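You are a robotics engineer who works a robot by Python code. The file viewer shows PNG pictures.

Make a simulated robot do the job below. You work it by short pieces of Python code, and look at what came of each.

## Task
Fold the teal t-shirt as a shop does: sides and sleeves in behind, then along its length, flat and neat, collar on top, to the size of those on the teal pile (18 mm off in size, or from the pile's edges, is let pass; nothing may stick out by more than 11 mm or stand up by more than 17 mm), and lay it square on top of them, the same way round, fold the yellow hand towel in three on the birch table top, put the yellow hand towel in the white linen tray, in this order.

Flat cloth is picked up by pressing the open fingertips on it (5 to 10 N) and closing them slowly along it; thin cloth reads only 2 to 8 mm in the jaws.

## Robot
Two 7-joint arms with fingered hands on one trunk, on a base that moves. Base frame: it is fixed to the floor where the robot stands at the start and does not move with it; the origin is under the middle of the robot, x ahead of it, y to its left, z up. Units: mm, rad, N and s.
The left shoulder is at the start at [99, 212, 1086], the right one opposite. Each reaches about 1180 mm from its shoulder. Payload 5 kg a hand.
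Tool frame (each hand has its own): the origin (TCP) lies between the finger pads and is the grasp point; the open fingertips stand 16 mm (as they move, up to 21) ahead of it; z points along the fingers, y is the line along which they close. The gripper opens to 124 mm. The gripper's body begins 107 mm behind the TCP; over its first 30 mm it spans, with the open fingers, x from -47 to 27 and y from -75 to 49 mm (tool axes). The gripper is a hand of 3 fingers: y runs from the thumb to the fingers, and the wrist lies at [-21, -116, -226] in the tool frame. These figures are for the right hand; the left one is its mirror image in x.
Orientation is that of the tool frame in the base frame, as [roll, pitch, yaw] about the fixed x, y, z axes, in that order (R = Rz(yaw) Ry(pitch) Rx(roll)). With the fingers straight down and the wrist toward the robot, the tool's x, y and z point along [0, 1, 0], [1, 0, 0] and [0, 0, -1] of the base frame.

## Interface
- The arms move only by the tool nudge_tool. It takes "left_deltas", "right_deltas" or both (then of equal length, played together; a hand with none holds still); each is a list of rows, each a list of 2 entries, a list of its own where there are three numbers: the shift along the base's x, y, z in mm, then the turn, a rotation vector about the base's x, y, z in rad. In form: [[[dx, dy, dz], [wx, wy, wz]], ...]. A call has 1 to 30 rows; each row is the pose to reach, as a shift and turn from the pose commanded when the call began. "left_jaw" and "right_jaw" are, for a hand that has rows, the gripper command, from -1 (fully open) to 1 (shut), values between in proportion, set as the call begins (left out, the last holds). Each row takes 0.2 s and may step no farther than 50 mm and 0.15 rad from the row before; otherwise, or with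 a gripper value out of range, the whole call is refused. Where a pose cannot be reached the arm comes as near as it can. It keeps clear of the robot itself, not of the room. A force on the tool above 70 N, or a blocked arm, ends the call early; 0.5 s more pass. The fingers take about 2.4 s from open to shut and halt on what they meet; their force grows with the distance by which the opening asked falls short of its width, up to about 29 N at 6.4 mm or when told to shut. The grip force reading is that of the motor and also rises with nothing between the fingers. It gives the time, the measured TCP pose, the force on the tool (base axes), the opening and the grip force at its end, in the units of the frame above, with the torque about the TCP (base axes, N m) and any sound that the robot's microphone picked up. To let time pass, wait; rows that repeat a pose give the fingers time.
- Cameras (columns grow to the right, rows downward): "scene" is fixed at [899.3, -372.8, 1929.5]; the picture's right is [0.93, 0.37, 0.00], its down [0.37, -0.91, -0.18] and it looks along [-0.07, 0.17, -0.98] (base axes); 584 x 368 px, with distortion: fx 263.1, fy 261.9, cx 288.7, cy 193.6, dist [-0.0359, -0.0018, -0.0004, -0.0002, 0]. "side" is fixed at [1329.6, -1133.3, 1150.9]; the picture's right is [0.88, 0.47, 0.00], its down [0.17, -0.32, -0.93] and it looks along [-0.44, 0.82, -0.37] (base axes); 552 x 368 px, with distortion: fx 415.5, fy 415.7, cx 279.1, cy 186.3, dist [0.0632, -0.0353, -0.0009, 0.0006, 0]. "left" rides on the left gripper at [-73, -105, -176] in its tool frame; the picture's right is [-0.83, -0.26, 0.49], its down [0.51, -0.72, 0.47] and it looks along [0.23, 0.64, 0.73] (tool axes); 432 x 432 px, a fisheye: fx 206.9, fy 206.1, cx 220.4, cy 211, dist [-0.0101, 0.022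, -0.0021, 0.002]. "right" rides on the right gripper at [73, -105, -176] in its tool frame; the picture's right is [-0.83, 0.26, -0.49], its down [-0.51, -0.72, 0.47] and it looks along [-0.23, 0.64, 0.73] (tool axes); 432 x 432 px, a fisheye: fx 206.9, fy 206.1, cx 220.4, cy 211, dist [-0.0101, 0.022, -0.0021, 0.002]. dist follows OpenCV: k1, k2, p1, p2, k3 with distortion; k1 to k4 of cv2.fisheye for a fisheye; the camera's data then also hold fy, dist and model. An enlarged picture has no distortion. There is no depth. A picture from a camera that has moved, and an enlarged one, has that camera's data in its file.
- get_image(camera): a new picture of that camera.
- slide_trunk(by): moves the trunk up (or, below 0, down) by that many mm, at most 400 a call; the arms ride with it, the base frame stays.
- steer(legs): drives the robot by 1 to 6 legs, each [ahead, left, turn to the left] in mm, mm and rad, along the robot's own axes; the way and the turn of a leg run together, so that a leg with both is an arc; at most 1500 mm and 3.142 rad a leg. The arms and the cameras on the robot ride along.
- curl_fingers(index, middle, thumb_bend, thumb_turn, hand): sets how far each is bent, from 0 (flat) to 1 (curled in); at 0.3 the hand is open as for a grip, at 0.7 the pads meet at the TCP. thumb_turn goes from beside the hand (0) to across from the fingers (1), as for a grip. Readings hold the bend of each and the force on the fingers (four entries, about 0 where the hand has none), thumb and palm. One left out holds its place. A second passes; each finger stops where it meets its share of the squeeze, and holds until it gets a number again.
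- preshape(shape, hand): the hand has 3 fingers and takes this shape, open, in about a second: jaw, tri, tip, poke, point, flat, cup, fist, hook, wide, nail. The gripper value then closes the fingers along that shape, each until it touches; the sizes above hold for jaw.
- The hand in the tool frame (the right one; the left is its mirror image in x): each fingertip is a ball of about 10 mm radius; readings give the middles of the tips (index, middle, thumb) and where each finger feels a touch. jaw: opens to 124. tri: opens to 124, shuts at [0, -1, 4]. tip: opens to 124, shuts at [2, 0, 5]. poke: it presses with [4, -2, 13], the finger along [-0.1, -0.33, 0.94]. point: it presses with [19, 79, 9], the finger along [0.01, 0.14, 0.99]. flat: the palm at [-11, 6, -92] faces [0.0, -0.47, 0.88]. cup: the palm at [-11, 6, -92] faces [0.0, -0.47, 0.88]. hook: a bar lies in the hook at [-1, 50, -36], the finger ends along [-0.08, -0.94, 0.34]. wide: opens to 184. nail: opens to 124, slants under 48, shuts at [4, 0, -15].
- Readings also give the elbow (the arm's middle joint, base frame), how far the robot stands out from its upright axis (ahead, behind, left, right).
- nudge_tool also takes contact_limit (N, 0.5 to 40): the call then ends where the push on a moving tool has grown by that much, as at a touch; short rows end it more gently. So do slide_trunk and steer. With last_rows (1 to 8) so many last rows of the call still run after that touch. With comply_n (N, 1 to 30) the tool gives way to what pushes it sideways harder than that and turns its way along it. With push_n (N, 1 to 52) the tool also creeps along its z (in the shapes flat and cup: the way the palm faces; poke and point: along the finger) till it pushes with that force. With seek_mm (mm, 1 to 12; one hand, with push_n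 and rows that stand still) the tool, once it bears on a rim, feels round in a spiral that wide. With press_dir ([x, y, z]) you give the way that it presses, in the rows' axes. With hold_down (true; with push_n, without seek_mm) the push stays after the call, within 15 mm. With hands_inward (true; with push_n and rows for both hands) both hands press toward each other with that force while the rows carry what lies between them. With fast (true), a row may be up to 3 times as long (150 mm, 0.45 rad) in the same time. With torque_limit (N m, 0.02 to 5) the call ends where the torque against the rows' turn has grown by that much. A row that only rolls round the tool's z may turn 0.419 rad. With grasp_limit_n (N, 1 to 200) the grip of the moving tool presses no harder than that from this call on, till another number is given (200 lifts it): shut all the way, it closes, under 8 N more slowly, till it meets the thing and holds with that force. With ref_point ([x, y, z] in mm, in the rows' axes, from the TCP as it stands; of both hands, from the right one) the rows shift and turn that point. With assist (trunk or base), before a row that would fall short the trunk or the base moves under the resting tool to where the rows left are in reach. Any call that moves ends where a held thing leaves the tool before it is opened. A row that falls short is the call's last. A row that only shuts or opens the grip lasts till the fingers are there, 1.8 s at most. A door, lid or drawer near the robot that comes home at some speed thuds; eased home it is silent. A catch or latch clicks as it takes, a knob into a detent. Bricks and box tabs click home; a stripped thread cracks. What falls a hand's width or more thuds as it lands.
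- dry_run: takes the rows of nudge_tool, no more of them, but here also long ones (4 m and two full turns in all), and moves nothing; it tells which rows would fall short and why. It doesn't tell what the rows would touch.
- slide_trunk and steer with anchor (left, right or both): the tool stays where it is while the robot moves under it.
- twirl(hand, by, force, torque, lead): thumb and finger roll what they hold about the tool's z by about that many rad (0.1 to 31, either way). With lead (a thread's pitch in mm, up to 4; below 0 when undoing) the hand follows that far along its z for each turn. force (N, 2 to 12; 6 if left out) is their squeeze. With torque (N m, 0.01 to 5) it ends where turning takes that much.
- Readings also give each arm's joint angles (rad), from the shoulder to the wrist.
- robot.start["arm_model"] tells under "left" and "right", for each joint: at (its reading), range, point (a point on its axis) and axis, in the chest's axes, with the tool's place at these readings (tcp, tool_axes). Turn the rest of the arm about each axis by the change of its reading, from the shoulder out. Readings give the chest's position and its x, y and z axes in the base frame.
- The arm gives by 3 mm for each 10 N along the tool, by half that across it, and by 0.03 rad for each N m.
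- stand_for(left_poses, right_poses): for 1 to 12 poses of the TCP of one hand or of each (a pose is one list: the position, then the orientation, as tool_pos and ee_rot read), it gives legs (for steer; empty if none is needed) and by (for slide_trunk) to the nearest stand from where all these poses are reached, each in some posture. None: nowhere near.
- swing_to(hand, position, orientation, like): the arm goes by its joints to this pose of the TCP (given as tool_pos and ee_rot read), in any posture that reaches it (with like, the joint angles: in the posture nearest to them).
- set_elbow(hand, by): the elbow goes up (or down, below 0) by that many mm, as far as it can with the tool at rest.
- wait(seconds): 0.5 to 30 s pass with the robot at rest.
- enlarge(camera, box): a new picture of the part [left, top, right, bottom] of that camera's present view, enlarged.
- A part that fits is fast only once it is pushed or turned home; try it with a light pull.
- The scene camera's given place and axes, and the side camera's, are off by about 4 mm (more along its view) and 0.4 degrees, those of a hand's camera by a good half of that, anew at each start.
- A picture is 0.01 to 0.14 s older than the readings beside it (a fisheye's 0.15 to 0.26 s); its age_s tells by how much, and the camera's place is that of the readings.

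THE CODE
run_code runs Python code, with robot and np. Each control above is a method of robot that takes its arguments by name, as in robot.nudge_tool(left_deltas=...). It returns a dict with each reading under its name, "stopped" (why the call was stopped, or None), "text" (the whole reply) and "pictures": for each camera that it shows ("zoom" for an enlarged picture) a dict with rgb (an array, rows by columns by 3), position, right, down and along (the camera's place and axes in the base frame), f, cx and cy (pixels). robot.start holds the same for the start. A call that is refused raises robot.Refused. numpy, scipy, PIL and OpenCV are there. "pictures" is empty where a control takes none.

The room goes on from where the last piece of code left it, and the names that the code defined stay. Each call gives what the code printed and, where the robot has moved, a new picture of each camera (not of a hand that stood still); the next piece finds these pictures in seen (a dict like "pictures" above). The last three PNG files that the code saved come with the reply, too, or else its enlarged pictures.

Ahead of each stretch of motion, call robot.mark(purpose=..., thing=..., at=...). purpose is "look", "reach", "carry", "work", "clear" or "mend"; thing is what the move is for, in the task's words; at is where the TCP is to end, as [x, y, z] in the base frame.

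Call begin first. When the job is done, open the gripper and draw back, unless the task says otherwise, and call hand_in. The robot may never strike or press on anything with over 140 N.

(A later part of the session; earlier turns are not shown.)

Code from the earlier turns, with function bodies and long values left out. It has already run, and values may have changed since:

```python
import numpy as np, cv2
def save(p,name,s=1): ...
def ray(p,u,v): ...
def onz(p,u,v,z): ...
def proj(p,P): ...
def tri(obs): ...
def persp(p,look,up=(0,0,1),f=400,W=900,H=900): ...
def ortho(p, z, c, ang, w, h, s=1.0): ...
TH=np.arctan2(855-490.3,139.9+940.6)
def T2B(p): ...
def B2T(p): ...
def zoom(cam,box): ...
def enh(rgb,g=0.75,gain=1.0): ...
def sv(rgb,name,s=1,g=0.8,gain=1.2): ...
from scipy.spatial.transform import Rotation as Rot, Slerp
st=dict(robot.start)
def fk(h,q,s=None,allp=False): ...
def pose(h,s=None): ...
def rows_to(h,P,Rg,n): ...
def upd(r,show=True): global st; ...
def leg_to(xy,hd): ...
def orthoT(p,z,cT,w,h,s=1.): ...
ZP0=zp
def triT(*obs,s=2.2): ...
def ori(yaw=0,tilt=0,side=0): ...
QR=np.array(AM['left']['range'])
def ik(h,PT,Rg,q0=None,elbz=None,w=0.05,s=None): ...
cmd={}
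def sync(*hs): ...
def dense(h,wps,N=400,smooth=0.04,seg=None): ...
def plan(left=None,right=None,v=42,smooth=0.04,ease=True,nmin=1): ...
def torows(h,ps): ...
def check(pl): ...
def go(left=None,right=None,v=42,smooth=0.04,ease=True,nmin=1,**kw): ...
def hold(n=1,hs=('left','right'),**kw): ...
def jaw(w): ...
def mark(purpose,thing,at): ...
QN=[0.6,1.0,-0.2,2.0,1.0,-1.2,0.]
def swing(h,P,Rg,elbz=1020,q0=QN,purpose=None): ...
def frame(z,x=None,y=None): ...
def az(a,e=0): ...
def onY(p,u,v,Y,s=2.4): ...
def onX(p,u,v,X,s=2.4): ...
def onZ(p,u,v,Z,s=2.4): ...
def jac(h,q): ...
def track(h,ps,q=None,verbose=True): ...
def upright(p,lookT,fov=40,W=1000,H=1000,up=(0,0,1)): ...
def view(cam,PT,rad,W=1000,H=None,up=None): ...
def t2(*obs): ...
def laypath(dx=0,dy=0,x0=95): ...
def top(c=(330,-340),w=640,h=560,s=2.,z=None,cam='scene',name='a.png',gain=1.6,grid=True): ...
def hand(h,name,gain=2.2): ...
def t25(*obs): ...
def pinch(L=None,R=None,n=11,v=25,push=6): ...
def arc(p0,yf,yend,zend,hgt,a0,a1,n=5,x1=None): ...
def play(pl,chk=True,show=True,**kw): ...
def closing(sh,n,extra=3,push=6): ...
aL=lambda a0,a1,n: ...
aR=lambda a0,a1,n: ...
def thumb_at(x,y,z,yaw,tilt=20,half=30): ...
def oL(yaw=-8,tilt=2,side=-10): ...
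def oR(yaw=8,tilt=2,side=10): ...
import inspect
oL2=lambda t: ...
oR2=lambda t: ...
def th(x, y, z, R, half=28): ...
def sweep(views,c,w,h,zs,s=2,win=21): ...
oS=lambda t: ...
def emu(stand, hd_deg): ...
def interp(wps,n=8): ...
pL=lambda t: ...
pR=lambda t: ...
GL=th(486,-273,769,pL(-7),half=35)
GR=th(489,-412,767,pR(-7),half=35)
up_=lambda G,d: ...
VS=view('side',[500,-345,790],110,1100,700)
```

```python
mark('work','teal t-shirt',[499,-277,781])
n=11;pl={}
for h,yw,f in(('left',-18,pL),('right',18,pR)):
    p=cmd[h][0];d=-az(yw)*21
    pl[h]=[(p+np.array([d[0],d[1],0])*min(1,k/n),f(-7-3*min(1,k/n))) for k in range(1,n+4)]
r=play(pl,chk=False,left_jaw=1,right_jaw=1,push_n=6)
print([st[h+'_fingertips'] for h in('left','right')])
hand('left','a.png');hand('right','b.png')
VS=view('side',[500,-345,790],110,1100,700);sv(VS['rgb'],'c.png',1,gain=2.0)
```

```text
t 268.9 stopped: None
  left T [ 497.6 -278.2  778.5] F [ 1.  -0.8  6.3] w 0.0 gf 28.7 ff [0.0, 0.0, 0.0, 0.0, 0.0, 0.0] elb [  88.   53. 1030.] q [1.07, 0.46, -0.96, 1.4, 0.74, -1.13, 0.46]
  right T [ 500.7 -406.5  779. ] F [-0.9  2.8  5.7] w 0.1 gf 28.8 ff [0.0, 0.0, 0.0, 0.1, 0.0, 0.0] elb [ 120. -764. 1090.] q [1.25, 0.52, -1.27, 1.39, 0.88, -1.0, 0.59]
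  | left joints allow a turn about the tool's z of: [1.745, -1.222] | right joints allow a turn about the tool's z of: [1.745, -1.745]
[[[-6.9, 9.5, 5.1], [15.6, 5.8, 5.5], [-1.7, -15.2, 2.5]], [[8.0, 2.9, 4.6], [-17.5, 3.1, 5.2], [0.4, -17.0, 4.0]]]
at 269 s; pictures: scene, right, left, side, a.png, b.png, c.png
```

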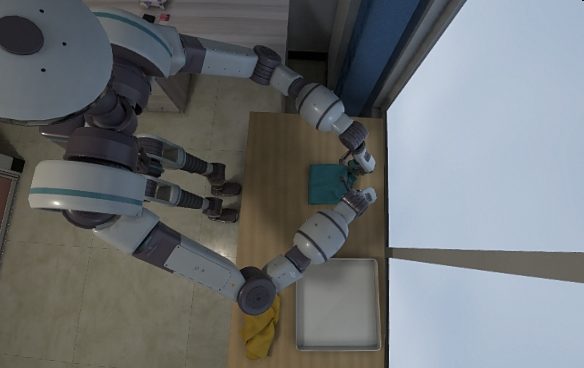

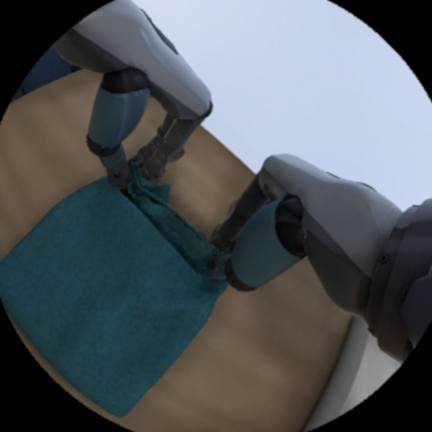

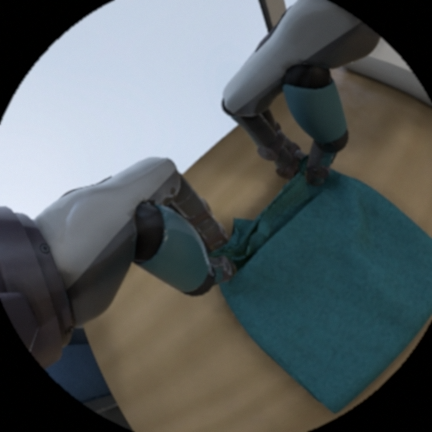

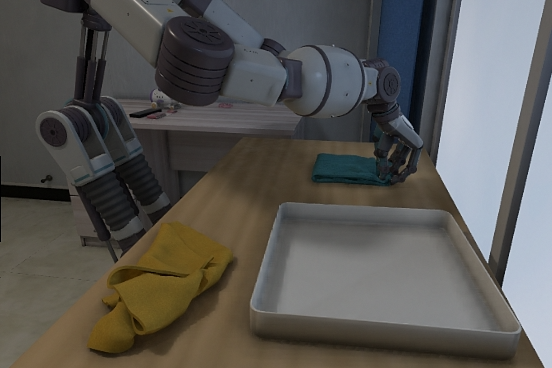

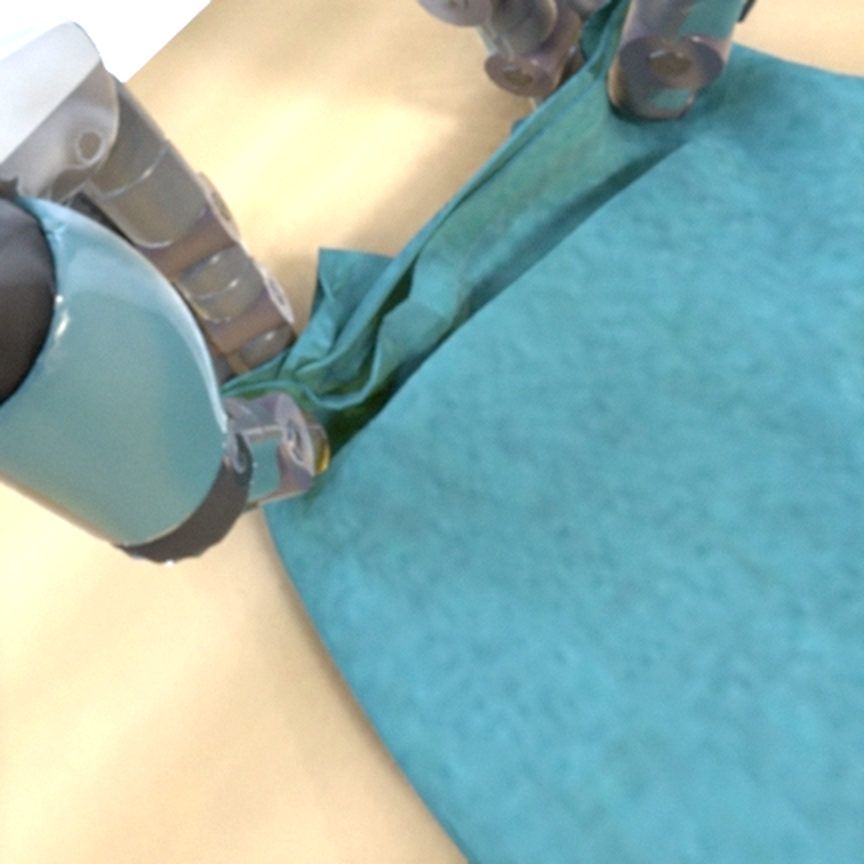

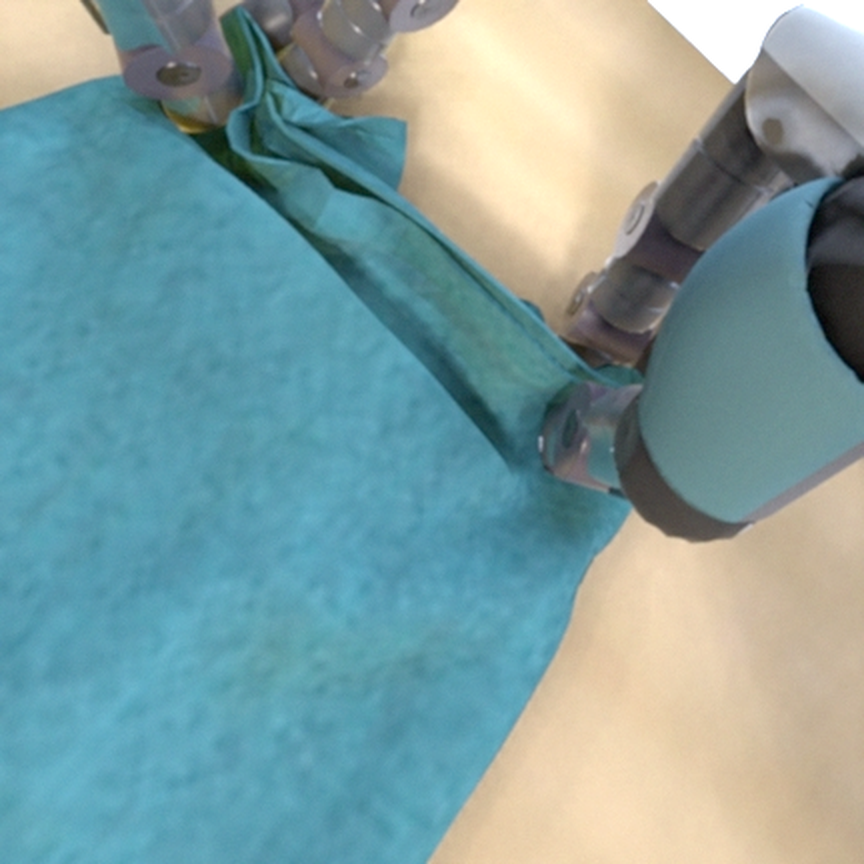

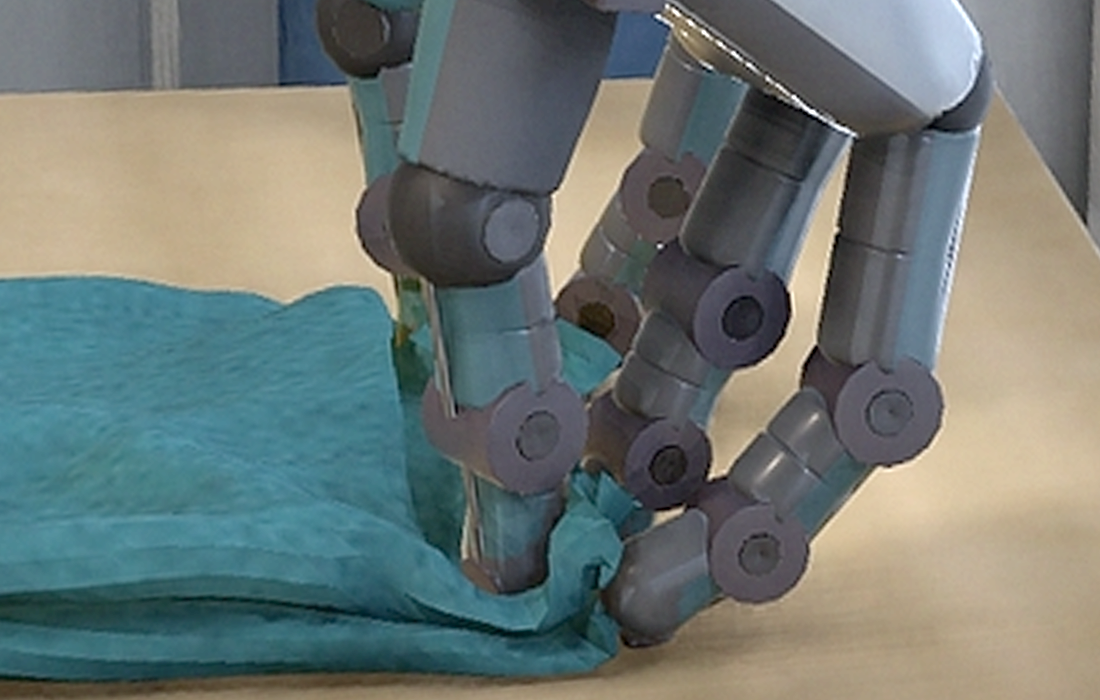

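```python
mark('carry','teal t-shirt',[478,-277,855])
r=go(left=[([496,-277.5,805],pL(-9)),([478,-277,855],pL(-3))],right=[([499,-407,805],pR(-9)),([481,-407.5,855],pR(-3))],v=14)
hand('left','a.png');hand('right','b.png')
VS=view('side',[430,-345,810],150,1100,750);sv(VS['rgb'],'c.png',1,gain=2.0)
```

```text
t 271.0 stopped: None
  left T [ 478.4 -274.8  850.9] F [ 0.2 -1.7 -0.8] w 0.0 gf 29.3 ff [0.1, 0.0, 0.0, 0.0, 0.0, 0.1] elb [  71.   94. 1035.] q [1.04, 0.55, -0.92, 1.64, 0.66, -1.17, 0.56]
  right T [ 480.9 -409.7  853. ] F [-0.6  1.9 -0.7] w 0.1 gf 29.5 ff [0.0, 0.1, 0.0, 0.0, 0.0, 0.0] elb [ 102. -811. 1107.] q [1.25, 0.63, -1.23, 1.63, 0.78, -1.03, 0.73]
  | left joints allow a turn about the tool's z of: [3.316, -1.396] | right joints allow a turn about the tool's z of: [2.618, -3.142]
at 271 s; pictures: scene, right, left, side, a.png, b.png, c.png
```

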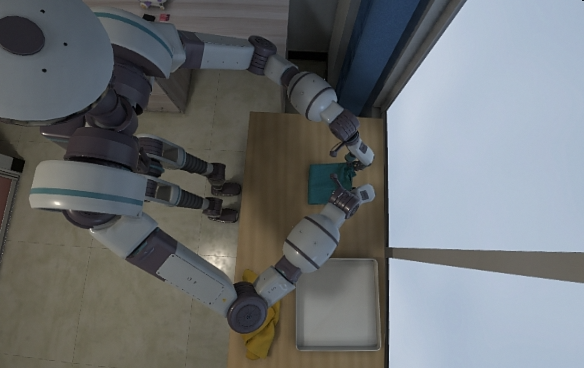

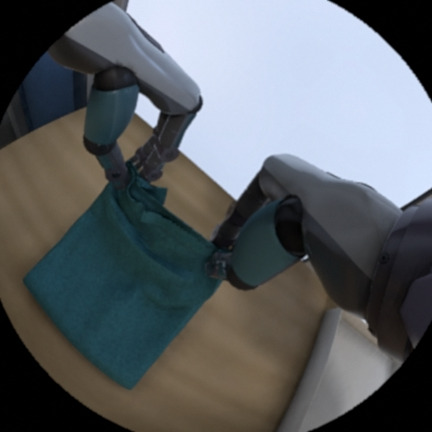

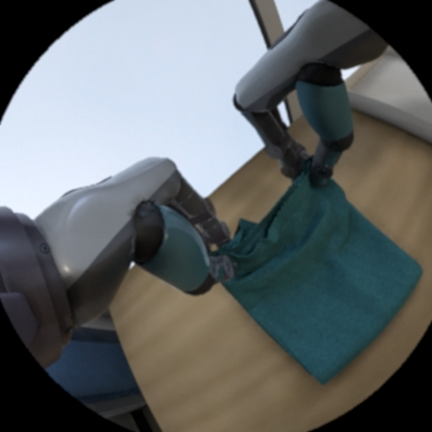

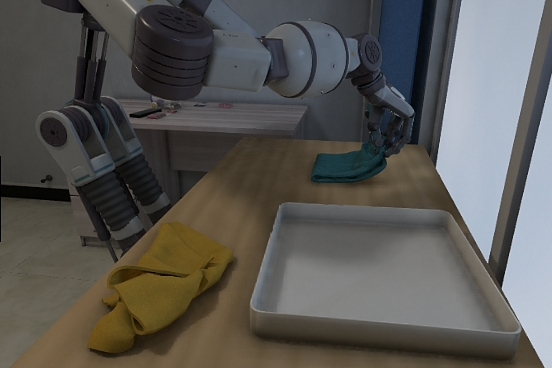

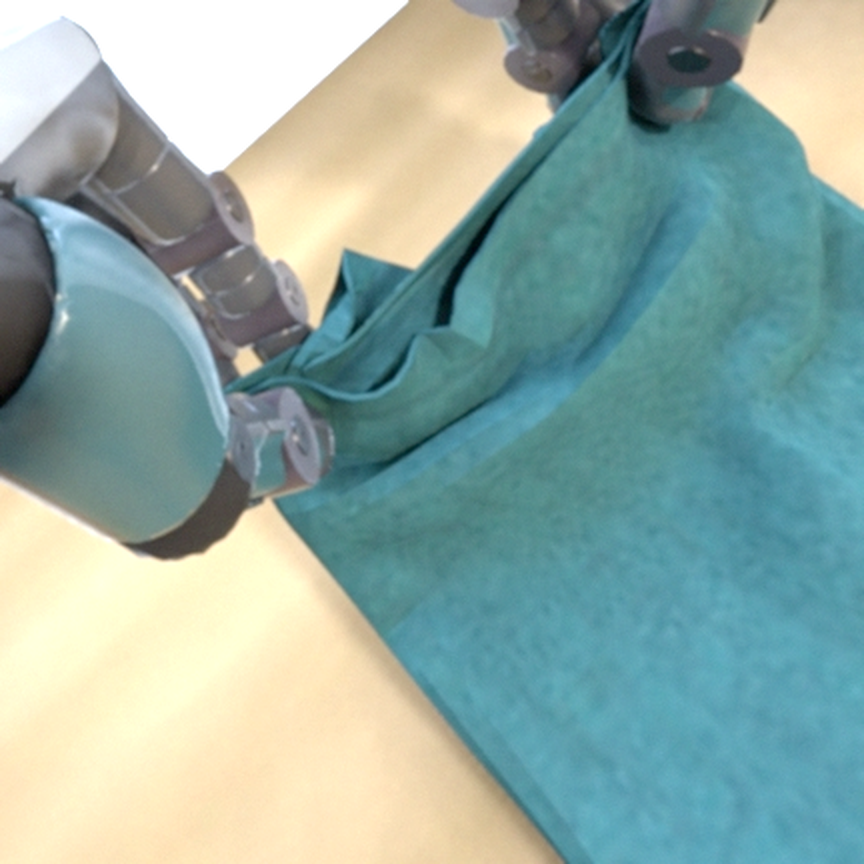

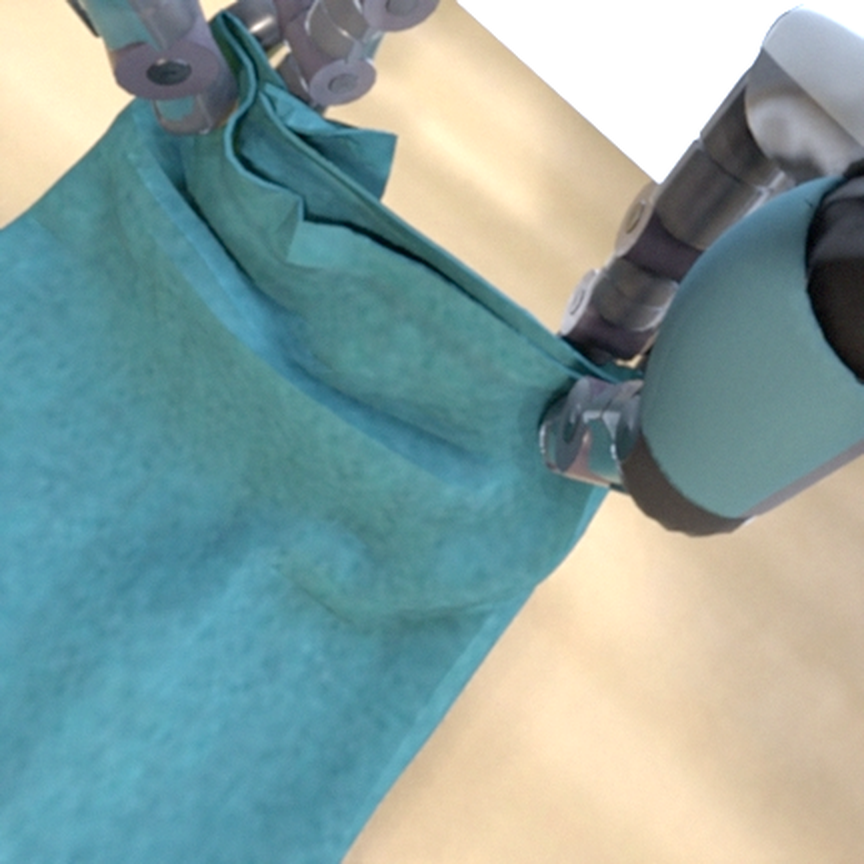

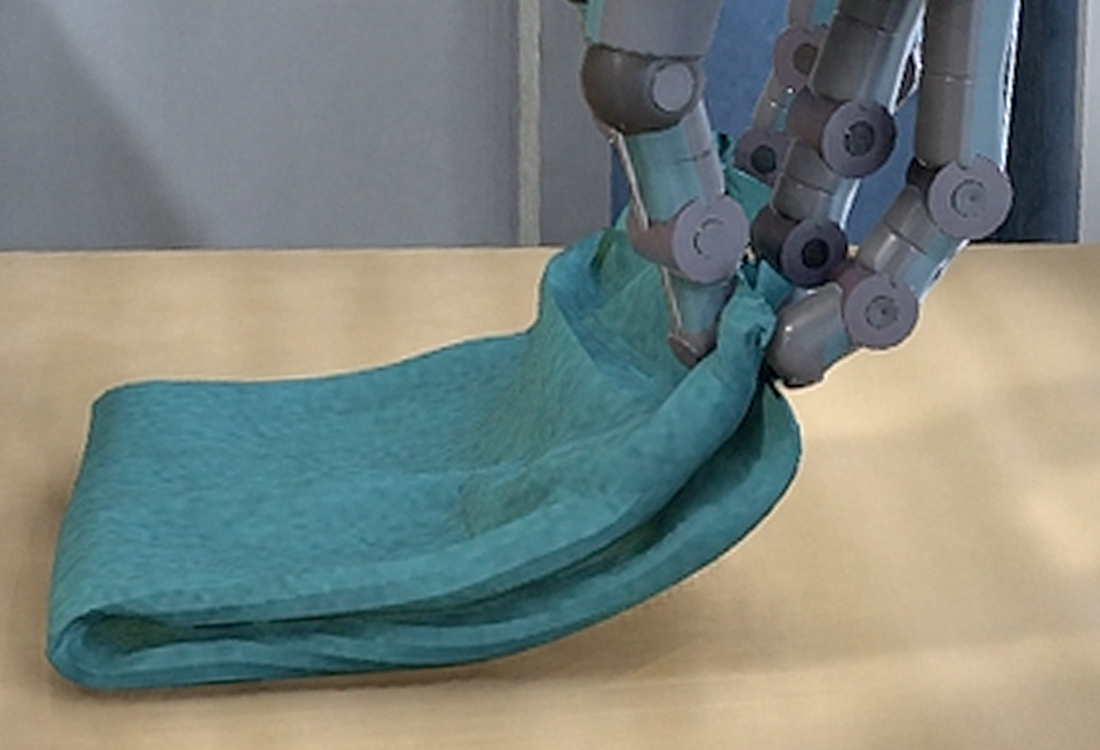

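```python
def G(yawc,t,h):
    R0h=pL(-3) if h=='left' else pR(-3)
    return Rot.from_euler('z',TH+np.radians(yawc))*Rot.from_euler('y',-t,degrees=True)*Rot.from_euler('z',-TH)*R0h
SEP=128.
def both(wps,sep=None,dx=3.,dz=0):
    # wps: (centre xyz, common yaw, common tilt)
    sep=sep or SEP;L=[];R=[]
    for c,yw,t in wps:
        f=np.r_[az(yw)[:2],0];l=np.array([-f[1],f[0],0]);c=np.array(c,float)
        L.append((c+l*sep/2-f*dx/2+[0,0,dz/2],G(yw,t,'left')));R.append((c-l*sep/2+f*dx/2-[0,0,dz/2],G(yw,t,'right')))
    return dict(left=L,right=R)
mark('carry','teal t-shirt',[380,-342,1075])
r=go(**both([([445,-342,915],0,4),([400,-342,975],0,8),([380,-342,1025],0,10),([380,-342,1075],0,10)]),v=26)
robot.wait(seconds=0.5) if False else None
VS=view('side',[380,-345,950],170,900,1000);sv(VS['rgb'],'c.png',1,gain=2.2)
VL=view('left',[380,-345,950],150,900,900);sv(VL['rgb'],'a.png',1,gain=2.2)
tp=top((400,-345),300,300,3,z=1000,name='b.png')
```

```text
t 274.0 stopped: None
  left T [ 377.3 -279.4 1075.8] F [-0.4 -0.9  0.1] w 0.0 gf 28.8 ff [0.0, 0.0, 0.0, 0.0, 0.0, 0.0] elb [  75.  144. 1090.] q [1.14, 0.67, -0.81, 2.16, 0.68, -1.5, 0.76]
  right T [ 382.6 -406.1 1074.5] F [ 0.   1.1 -0.4] w 0.1 gf 29.1 ff [0.0, 0.0, 0.0, 0.0, 0.1, 0.0] elb [  88. -871. 1179.] q [1.39, 0.79, -1.12, 2.14, 0.77, -1.34, 0.93]
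  | left joints allow a turn about the tool's z of: [3.84, -1.92] | right joints allow a turn about the tool's z of: [1.92, -3.84]
at 276 s; pictures: scene, right, left, side, c.png, a.png, b.png
```

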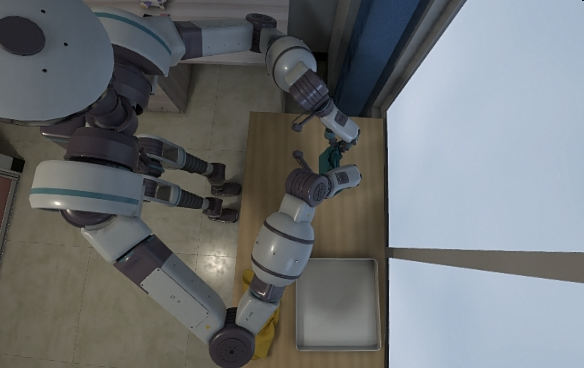

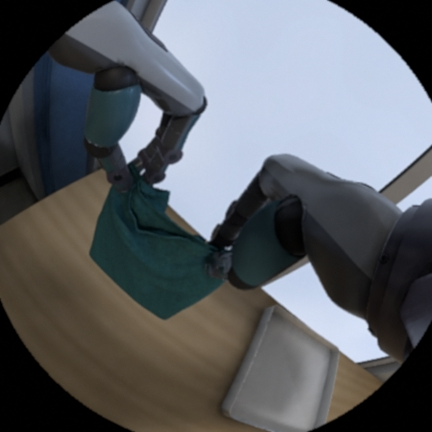

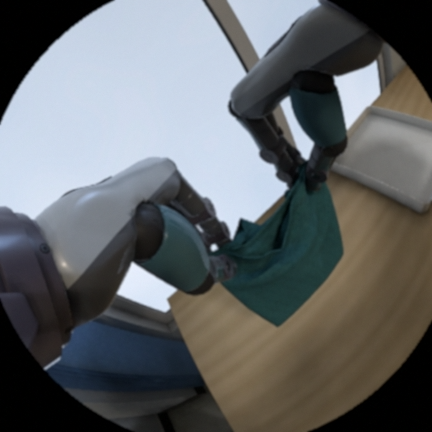

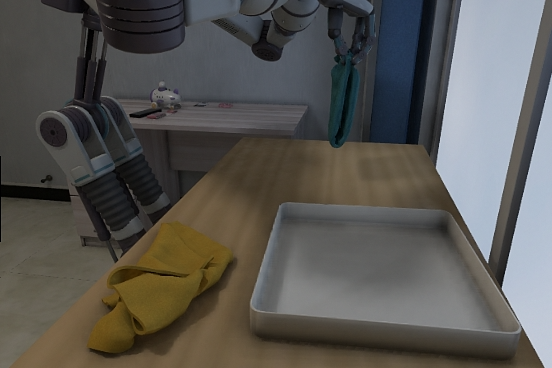

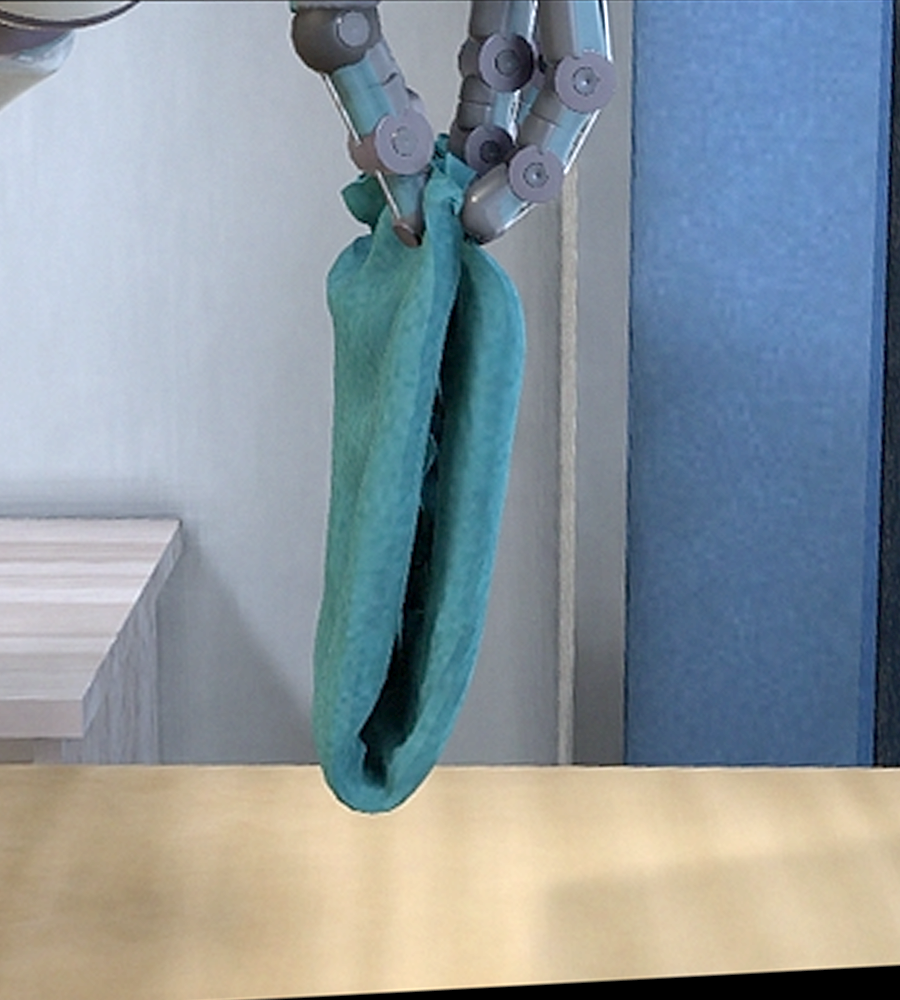

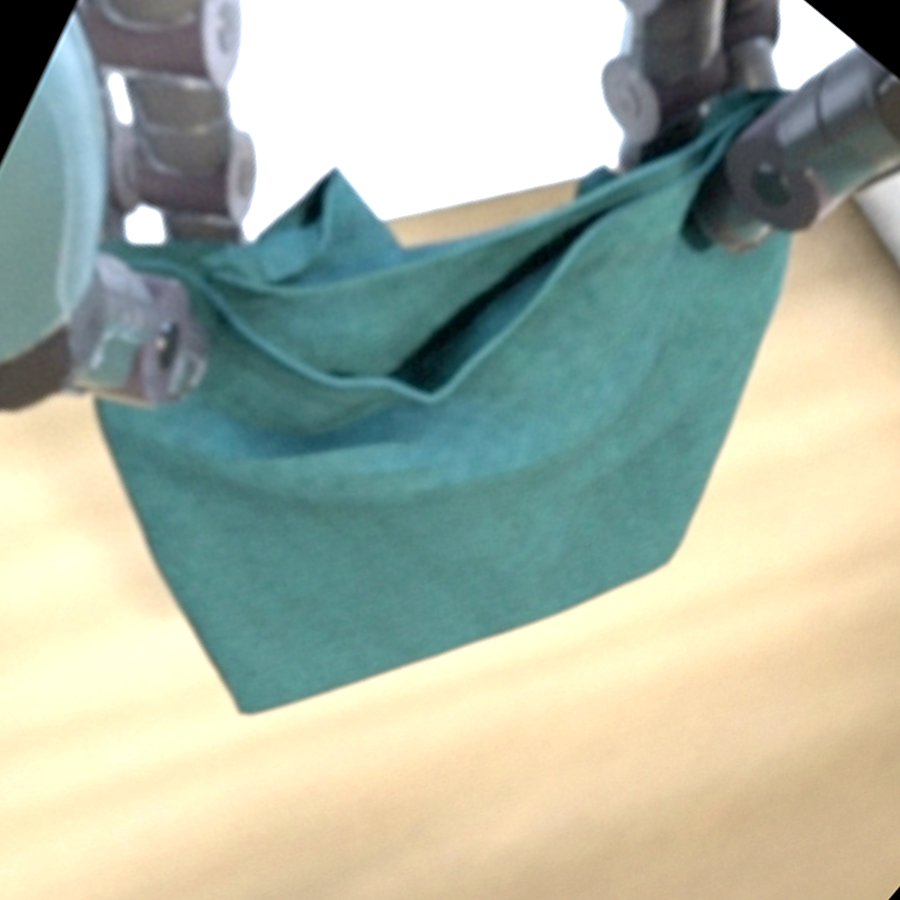

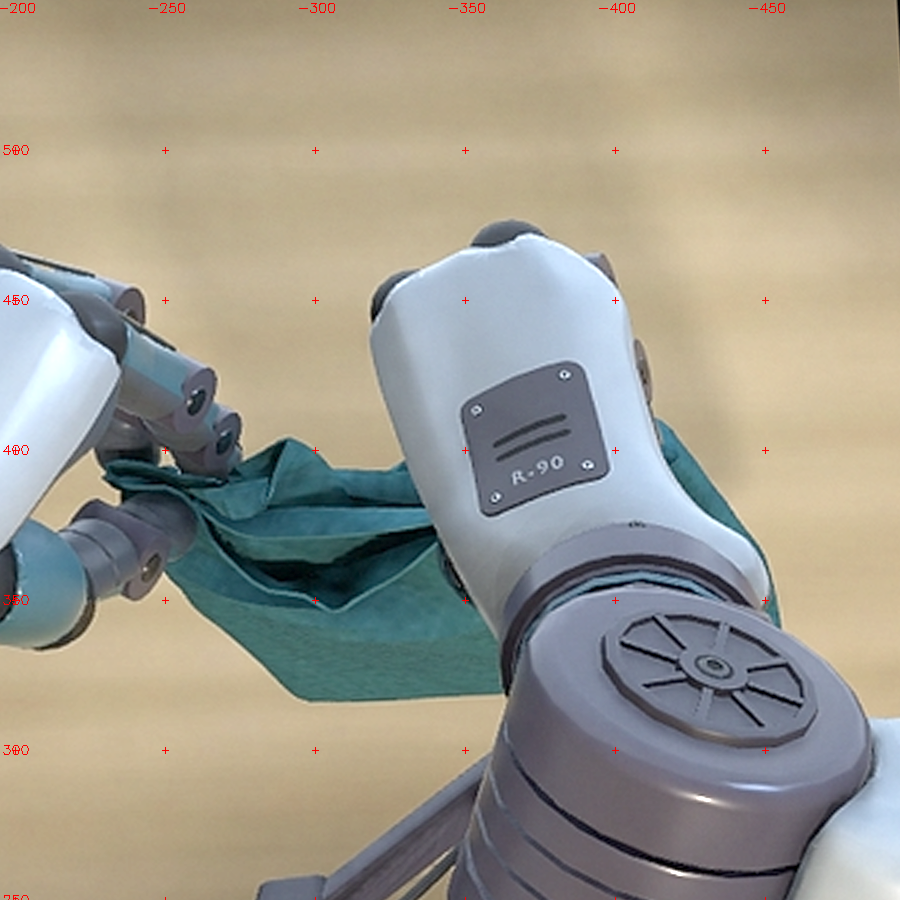

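```python
def onY(v,u,w,Y):
    a=onZ(v,u,w,700,s=1);b=onZ(v,u,w,1100,s=1);return a+(b-a)*(Y-a[1])/(b[1]-a[1])
for p in((375,812),(315,700),(525,330),(445,175),(440,140),(465,245)): print(p,onY(VS,*p,-435).round())
VR=view('right',[380,-345,950],150,900,900);sv(VR['rgb'],'b.png',1,gain=2.2)
print(robot.dry_run.__doc__)
```

```text
(375, 812) [ 354. -435.  854.]
(315, 700) [ 333. -435.  894.]
(525, 330) [ 406. -435. 1025.]
(445, 175) [ 379. -435. 1079.]
(440, 140) [ 377. -435. 1091.]
(465, 245) [ 386. -435. 1055.]
None
at 276 s; pictures: b.png
```

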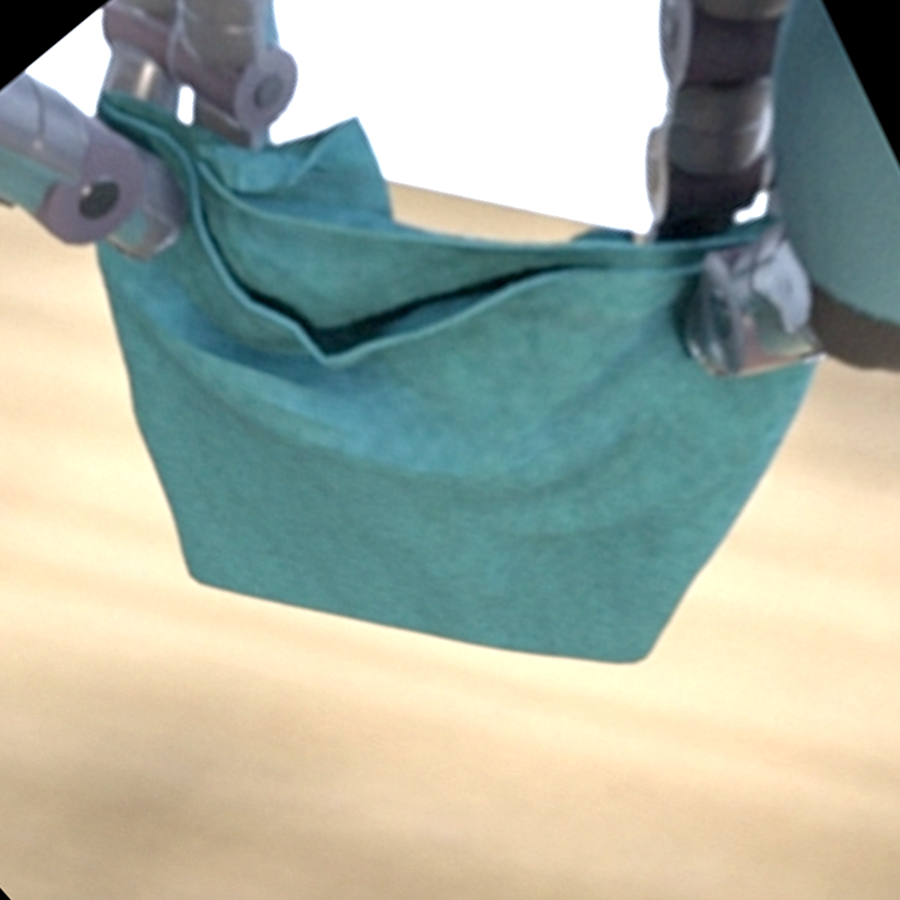

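```python
mark('carry','teal t-shirt',[285,-1038,1075])
leg=leg_to(T2B([-290,-720,0]),TH+np.radians(-29));print(leg)
r=robot.steer(legs=[leg]);upd(r);sync()
x,y,h=st['robot x, y, heading'];print(B2T([x,y,0]),np.degrees(h-TH))
P1L=view('left',[283,-1625,790],200,900,900);sv(P1L['rgb'],'a.png',1,gain=1.8)
P1R=view('right',[283,-1625,790],200,900,900);sv(P1R['rgb'],'b.png',1,gain=1.8)
pp=robot.get_image(camera='left')['pictures']['left'];q=proj(pp,T2B([[388,-1475,1151]]));print(q)
im=enh(pp['rgb'],0.8,1.5).copy();cv2.circle(im,tuple(int(a) for a in q[0]),8,(255,0,0),1);sv(im,'c.png',2,g=1,gain=1)
```

```text
[83.00424320689906, -371.4479628449499, -0.5026236637699276]
t 280.0 stopped: None
  left T [ 313.4 -980.5 1075.9] F [ 0.1 -1.9 -1.4] w 0.0 gf 28.6 ff [0.0, 0.1, 0.1, 0.0, 0.0, 0.0] elb [ 253. -462. 1089.] q [1.14, 0.67, -0.81, 2.16, 0.68, -1.5, 0.76]
  right T [  256.6 -1095.7  1073.2] F [-0.1  1.2  0.1] w 0.1 gf 29.1 ff [0.0, 0.1, 0.0, 0.0, 0.0, 0.1] elb [ -224. -1361.  1180.] q [1.39, 0.79, -1.12, 2.14, 0.76, -1.34, 0.93]
[-289.1 -718.3    0. ] -29.13615403668718
[[266.4  49. ]]
at 281 s; pictures: scene, right, left, side, a.png, b.png, c.png
```

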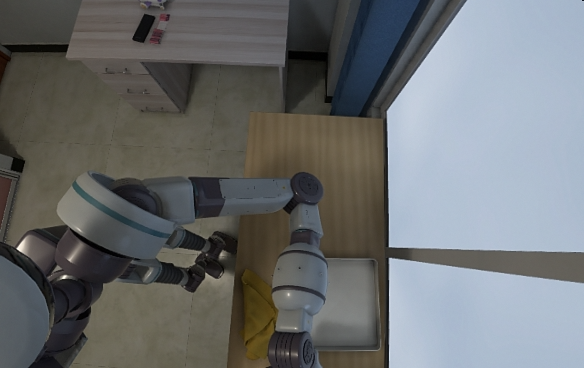

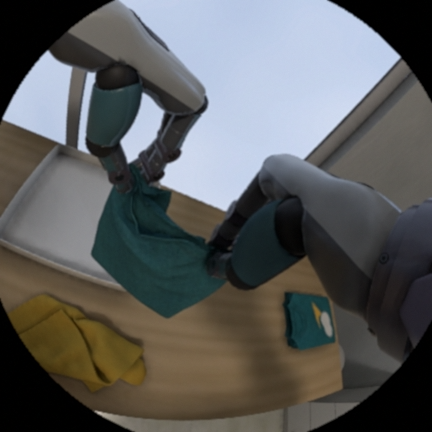

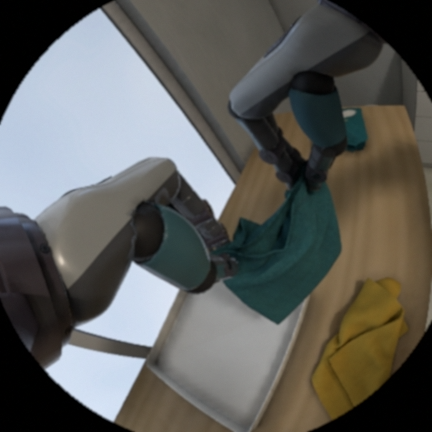

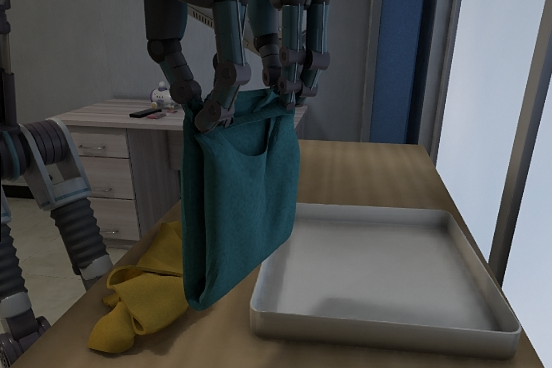

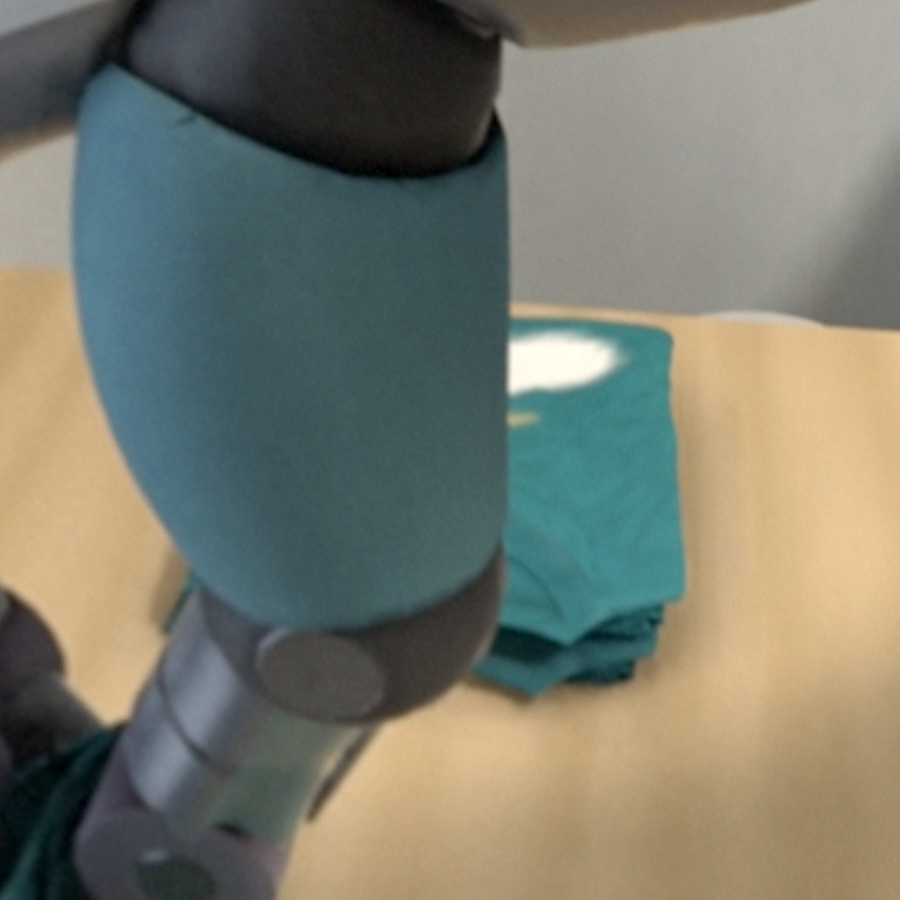

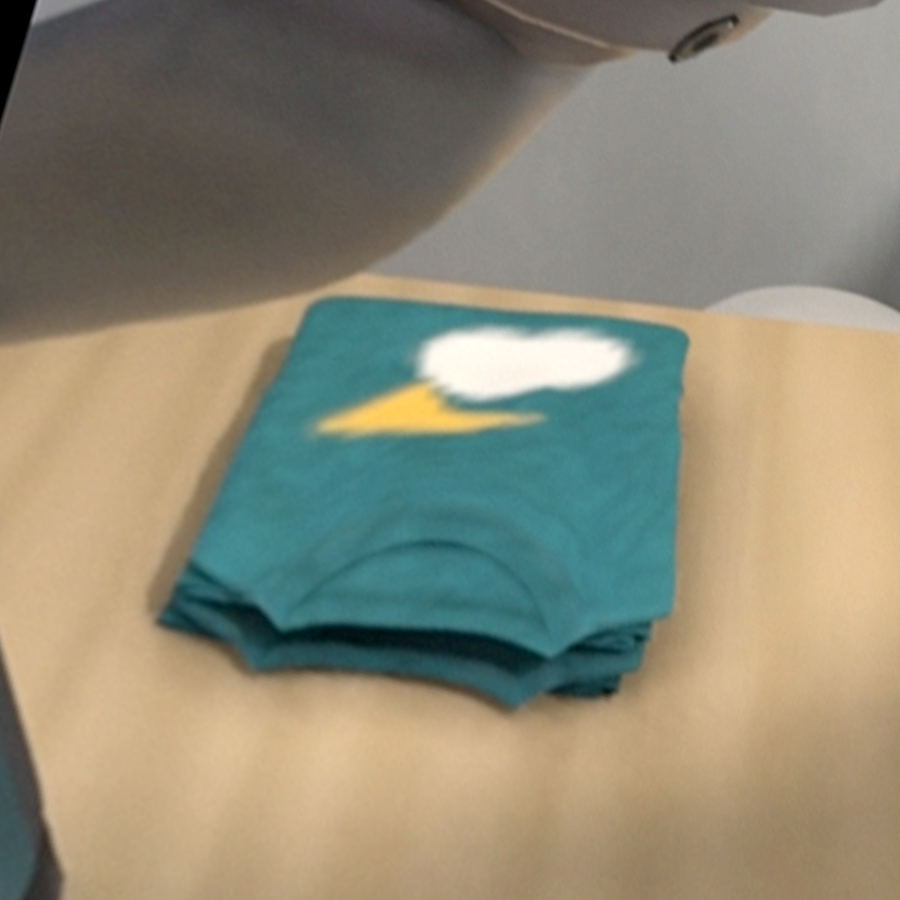

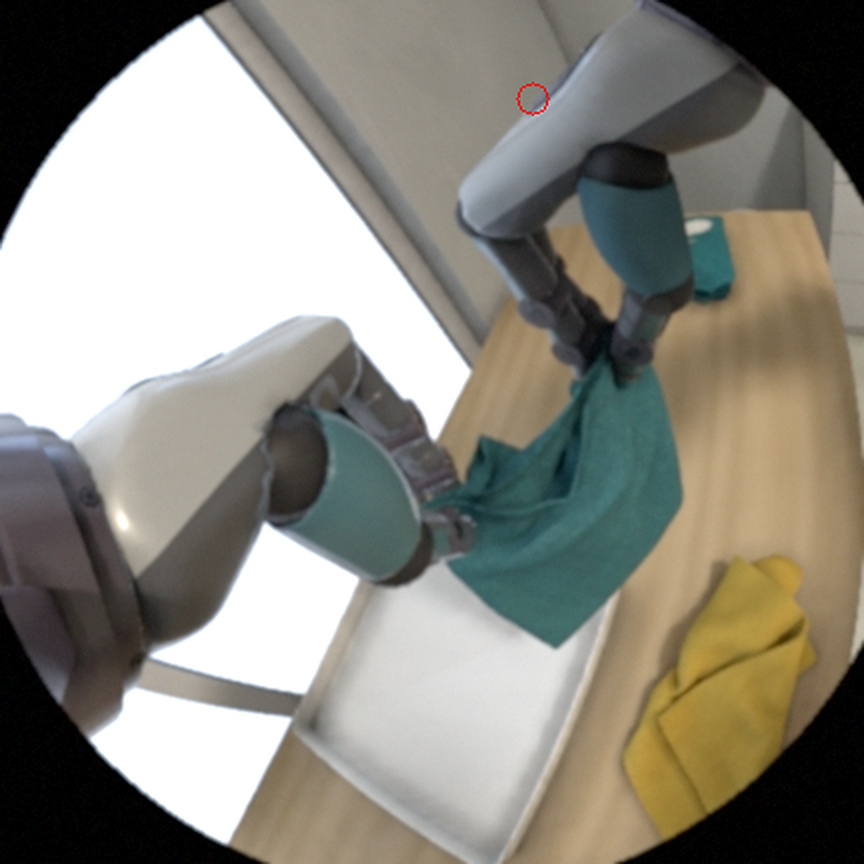

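```python
VS=view('side',[285,-1038,975],150,1000,1000);sv(VS['rgb'],'c.png',1,gain=2.4)
mark('carry','teal t-shirt',[83,-1637,1075])
leg=leg_to(T2B([-262,-1075,0]),TH+np.radians(-58));print(leg)
r=robot.steer(legs=[leg]);upd(r);sync()
x,y,h=st['robot x, y, heading'];print(B2T([x,y,0]),np.degrees(h-TH))
P2L=view('left',[283,-1625,790],200,900,900);sv(P2L['rgb'],'a.png',1,gain=1.8)
P2R=view('right',[283,-1625,790],200,900,900);sv(P2R['rgb'],'b.png',1,gain=1.8)
```

```text
[268.3182618813285, -242.35704609847778, -0.5037691468482832]
t 284.4 stopped: None
  left T [  139.6 -1596.2  1076. ] F [-0.4 -0.7  0. ] w 0.0 gf 29.2 ff [0.0, 0.1, 0.0, 0.0, 0.1, 0.0] elb [  335. -1111.  1090.] q [1.14, 0.67, -0.81, 2.16, 0.68, -1.5, 0.76]
  right T [   34.4 -1668.   1073.7] F [ 0.5  0.5 -1.1] w 0.1 gf 29.1 ff [0.0, 0.1, 0.0, 0.0, 0.1, 0.0] elb [ -515. -1670.  1179.] q [1.39, 0.79, -1.12, 2.14, 0.76, -1.34, 0.93]
[ -261.8 -1078.2     0. ] -57.78404379322834
at 285 s; pictures: scene, right, left, side, c.png, a.png, b.png
```

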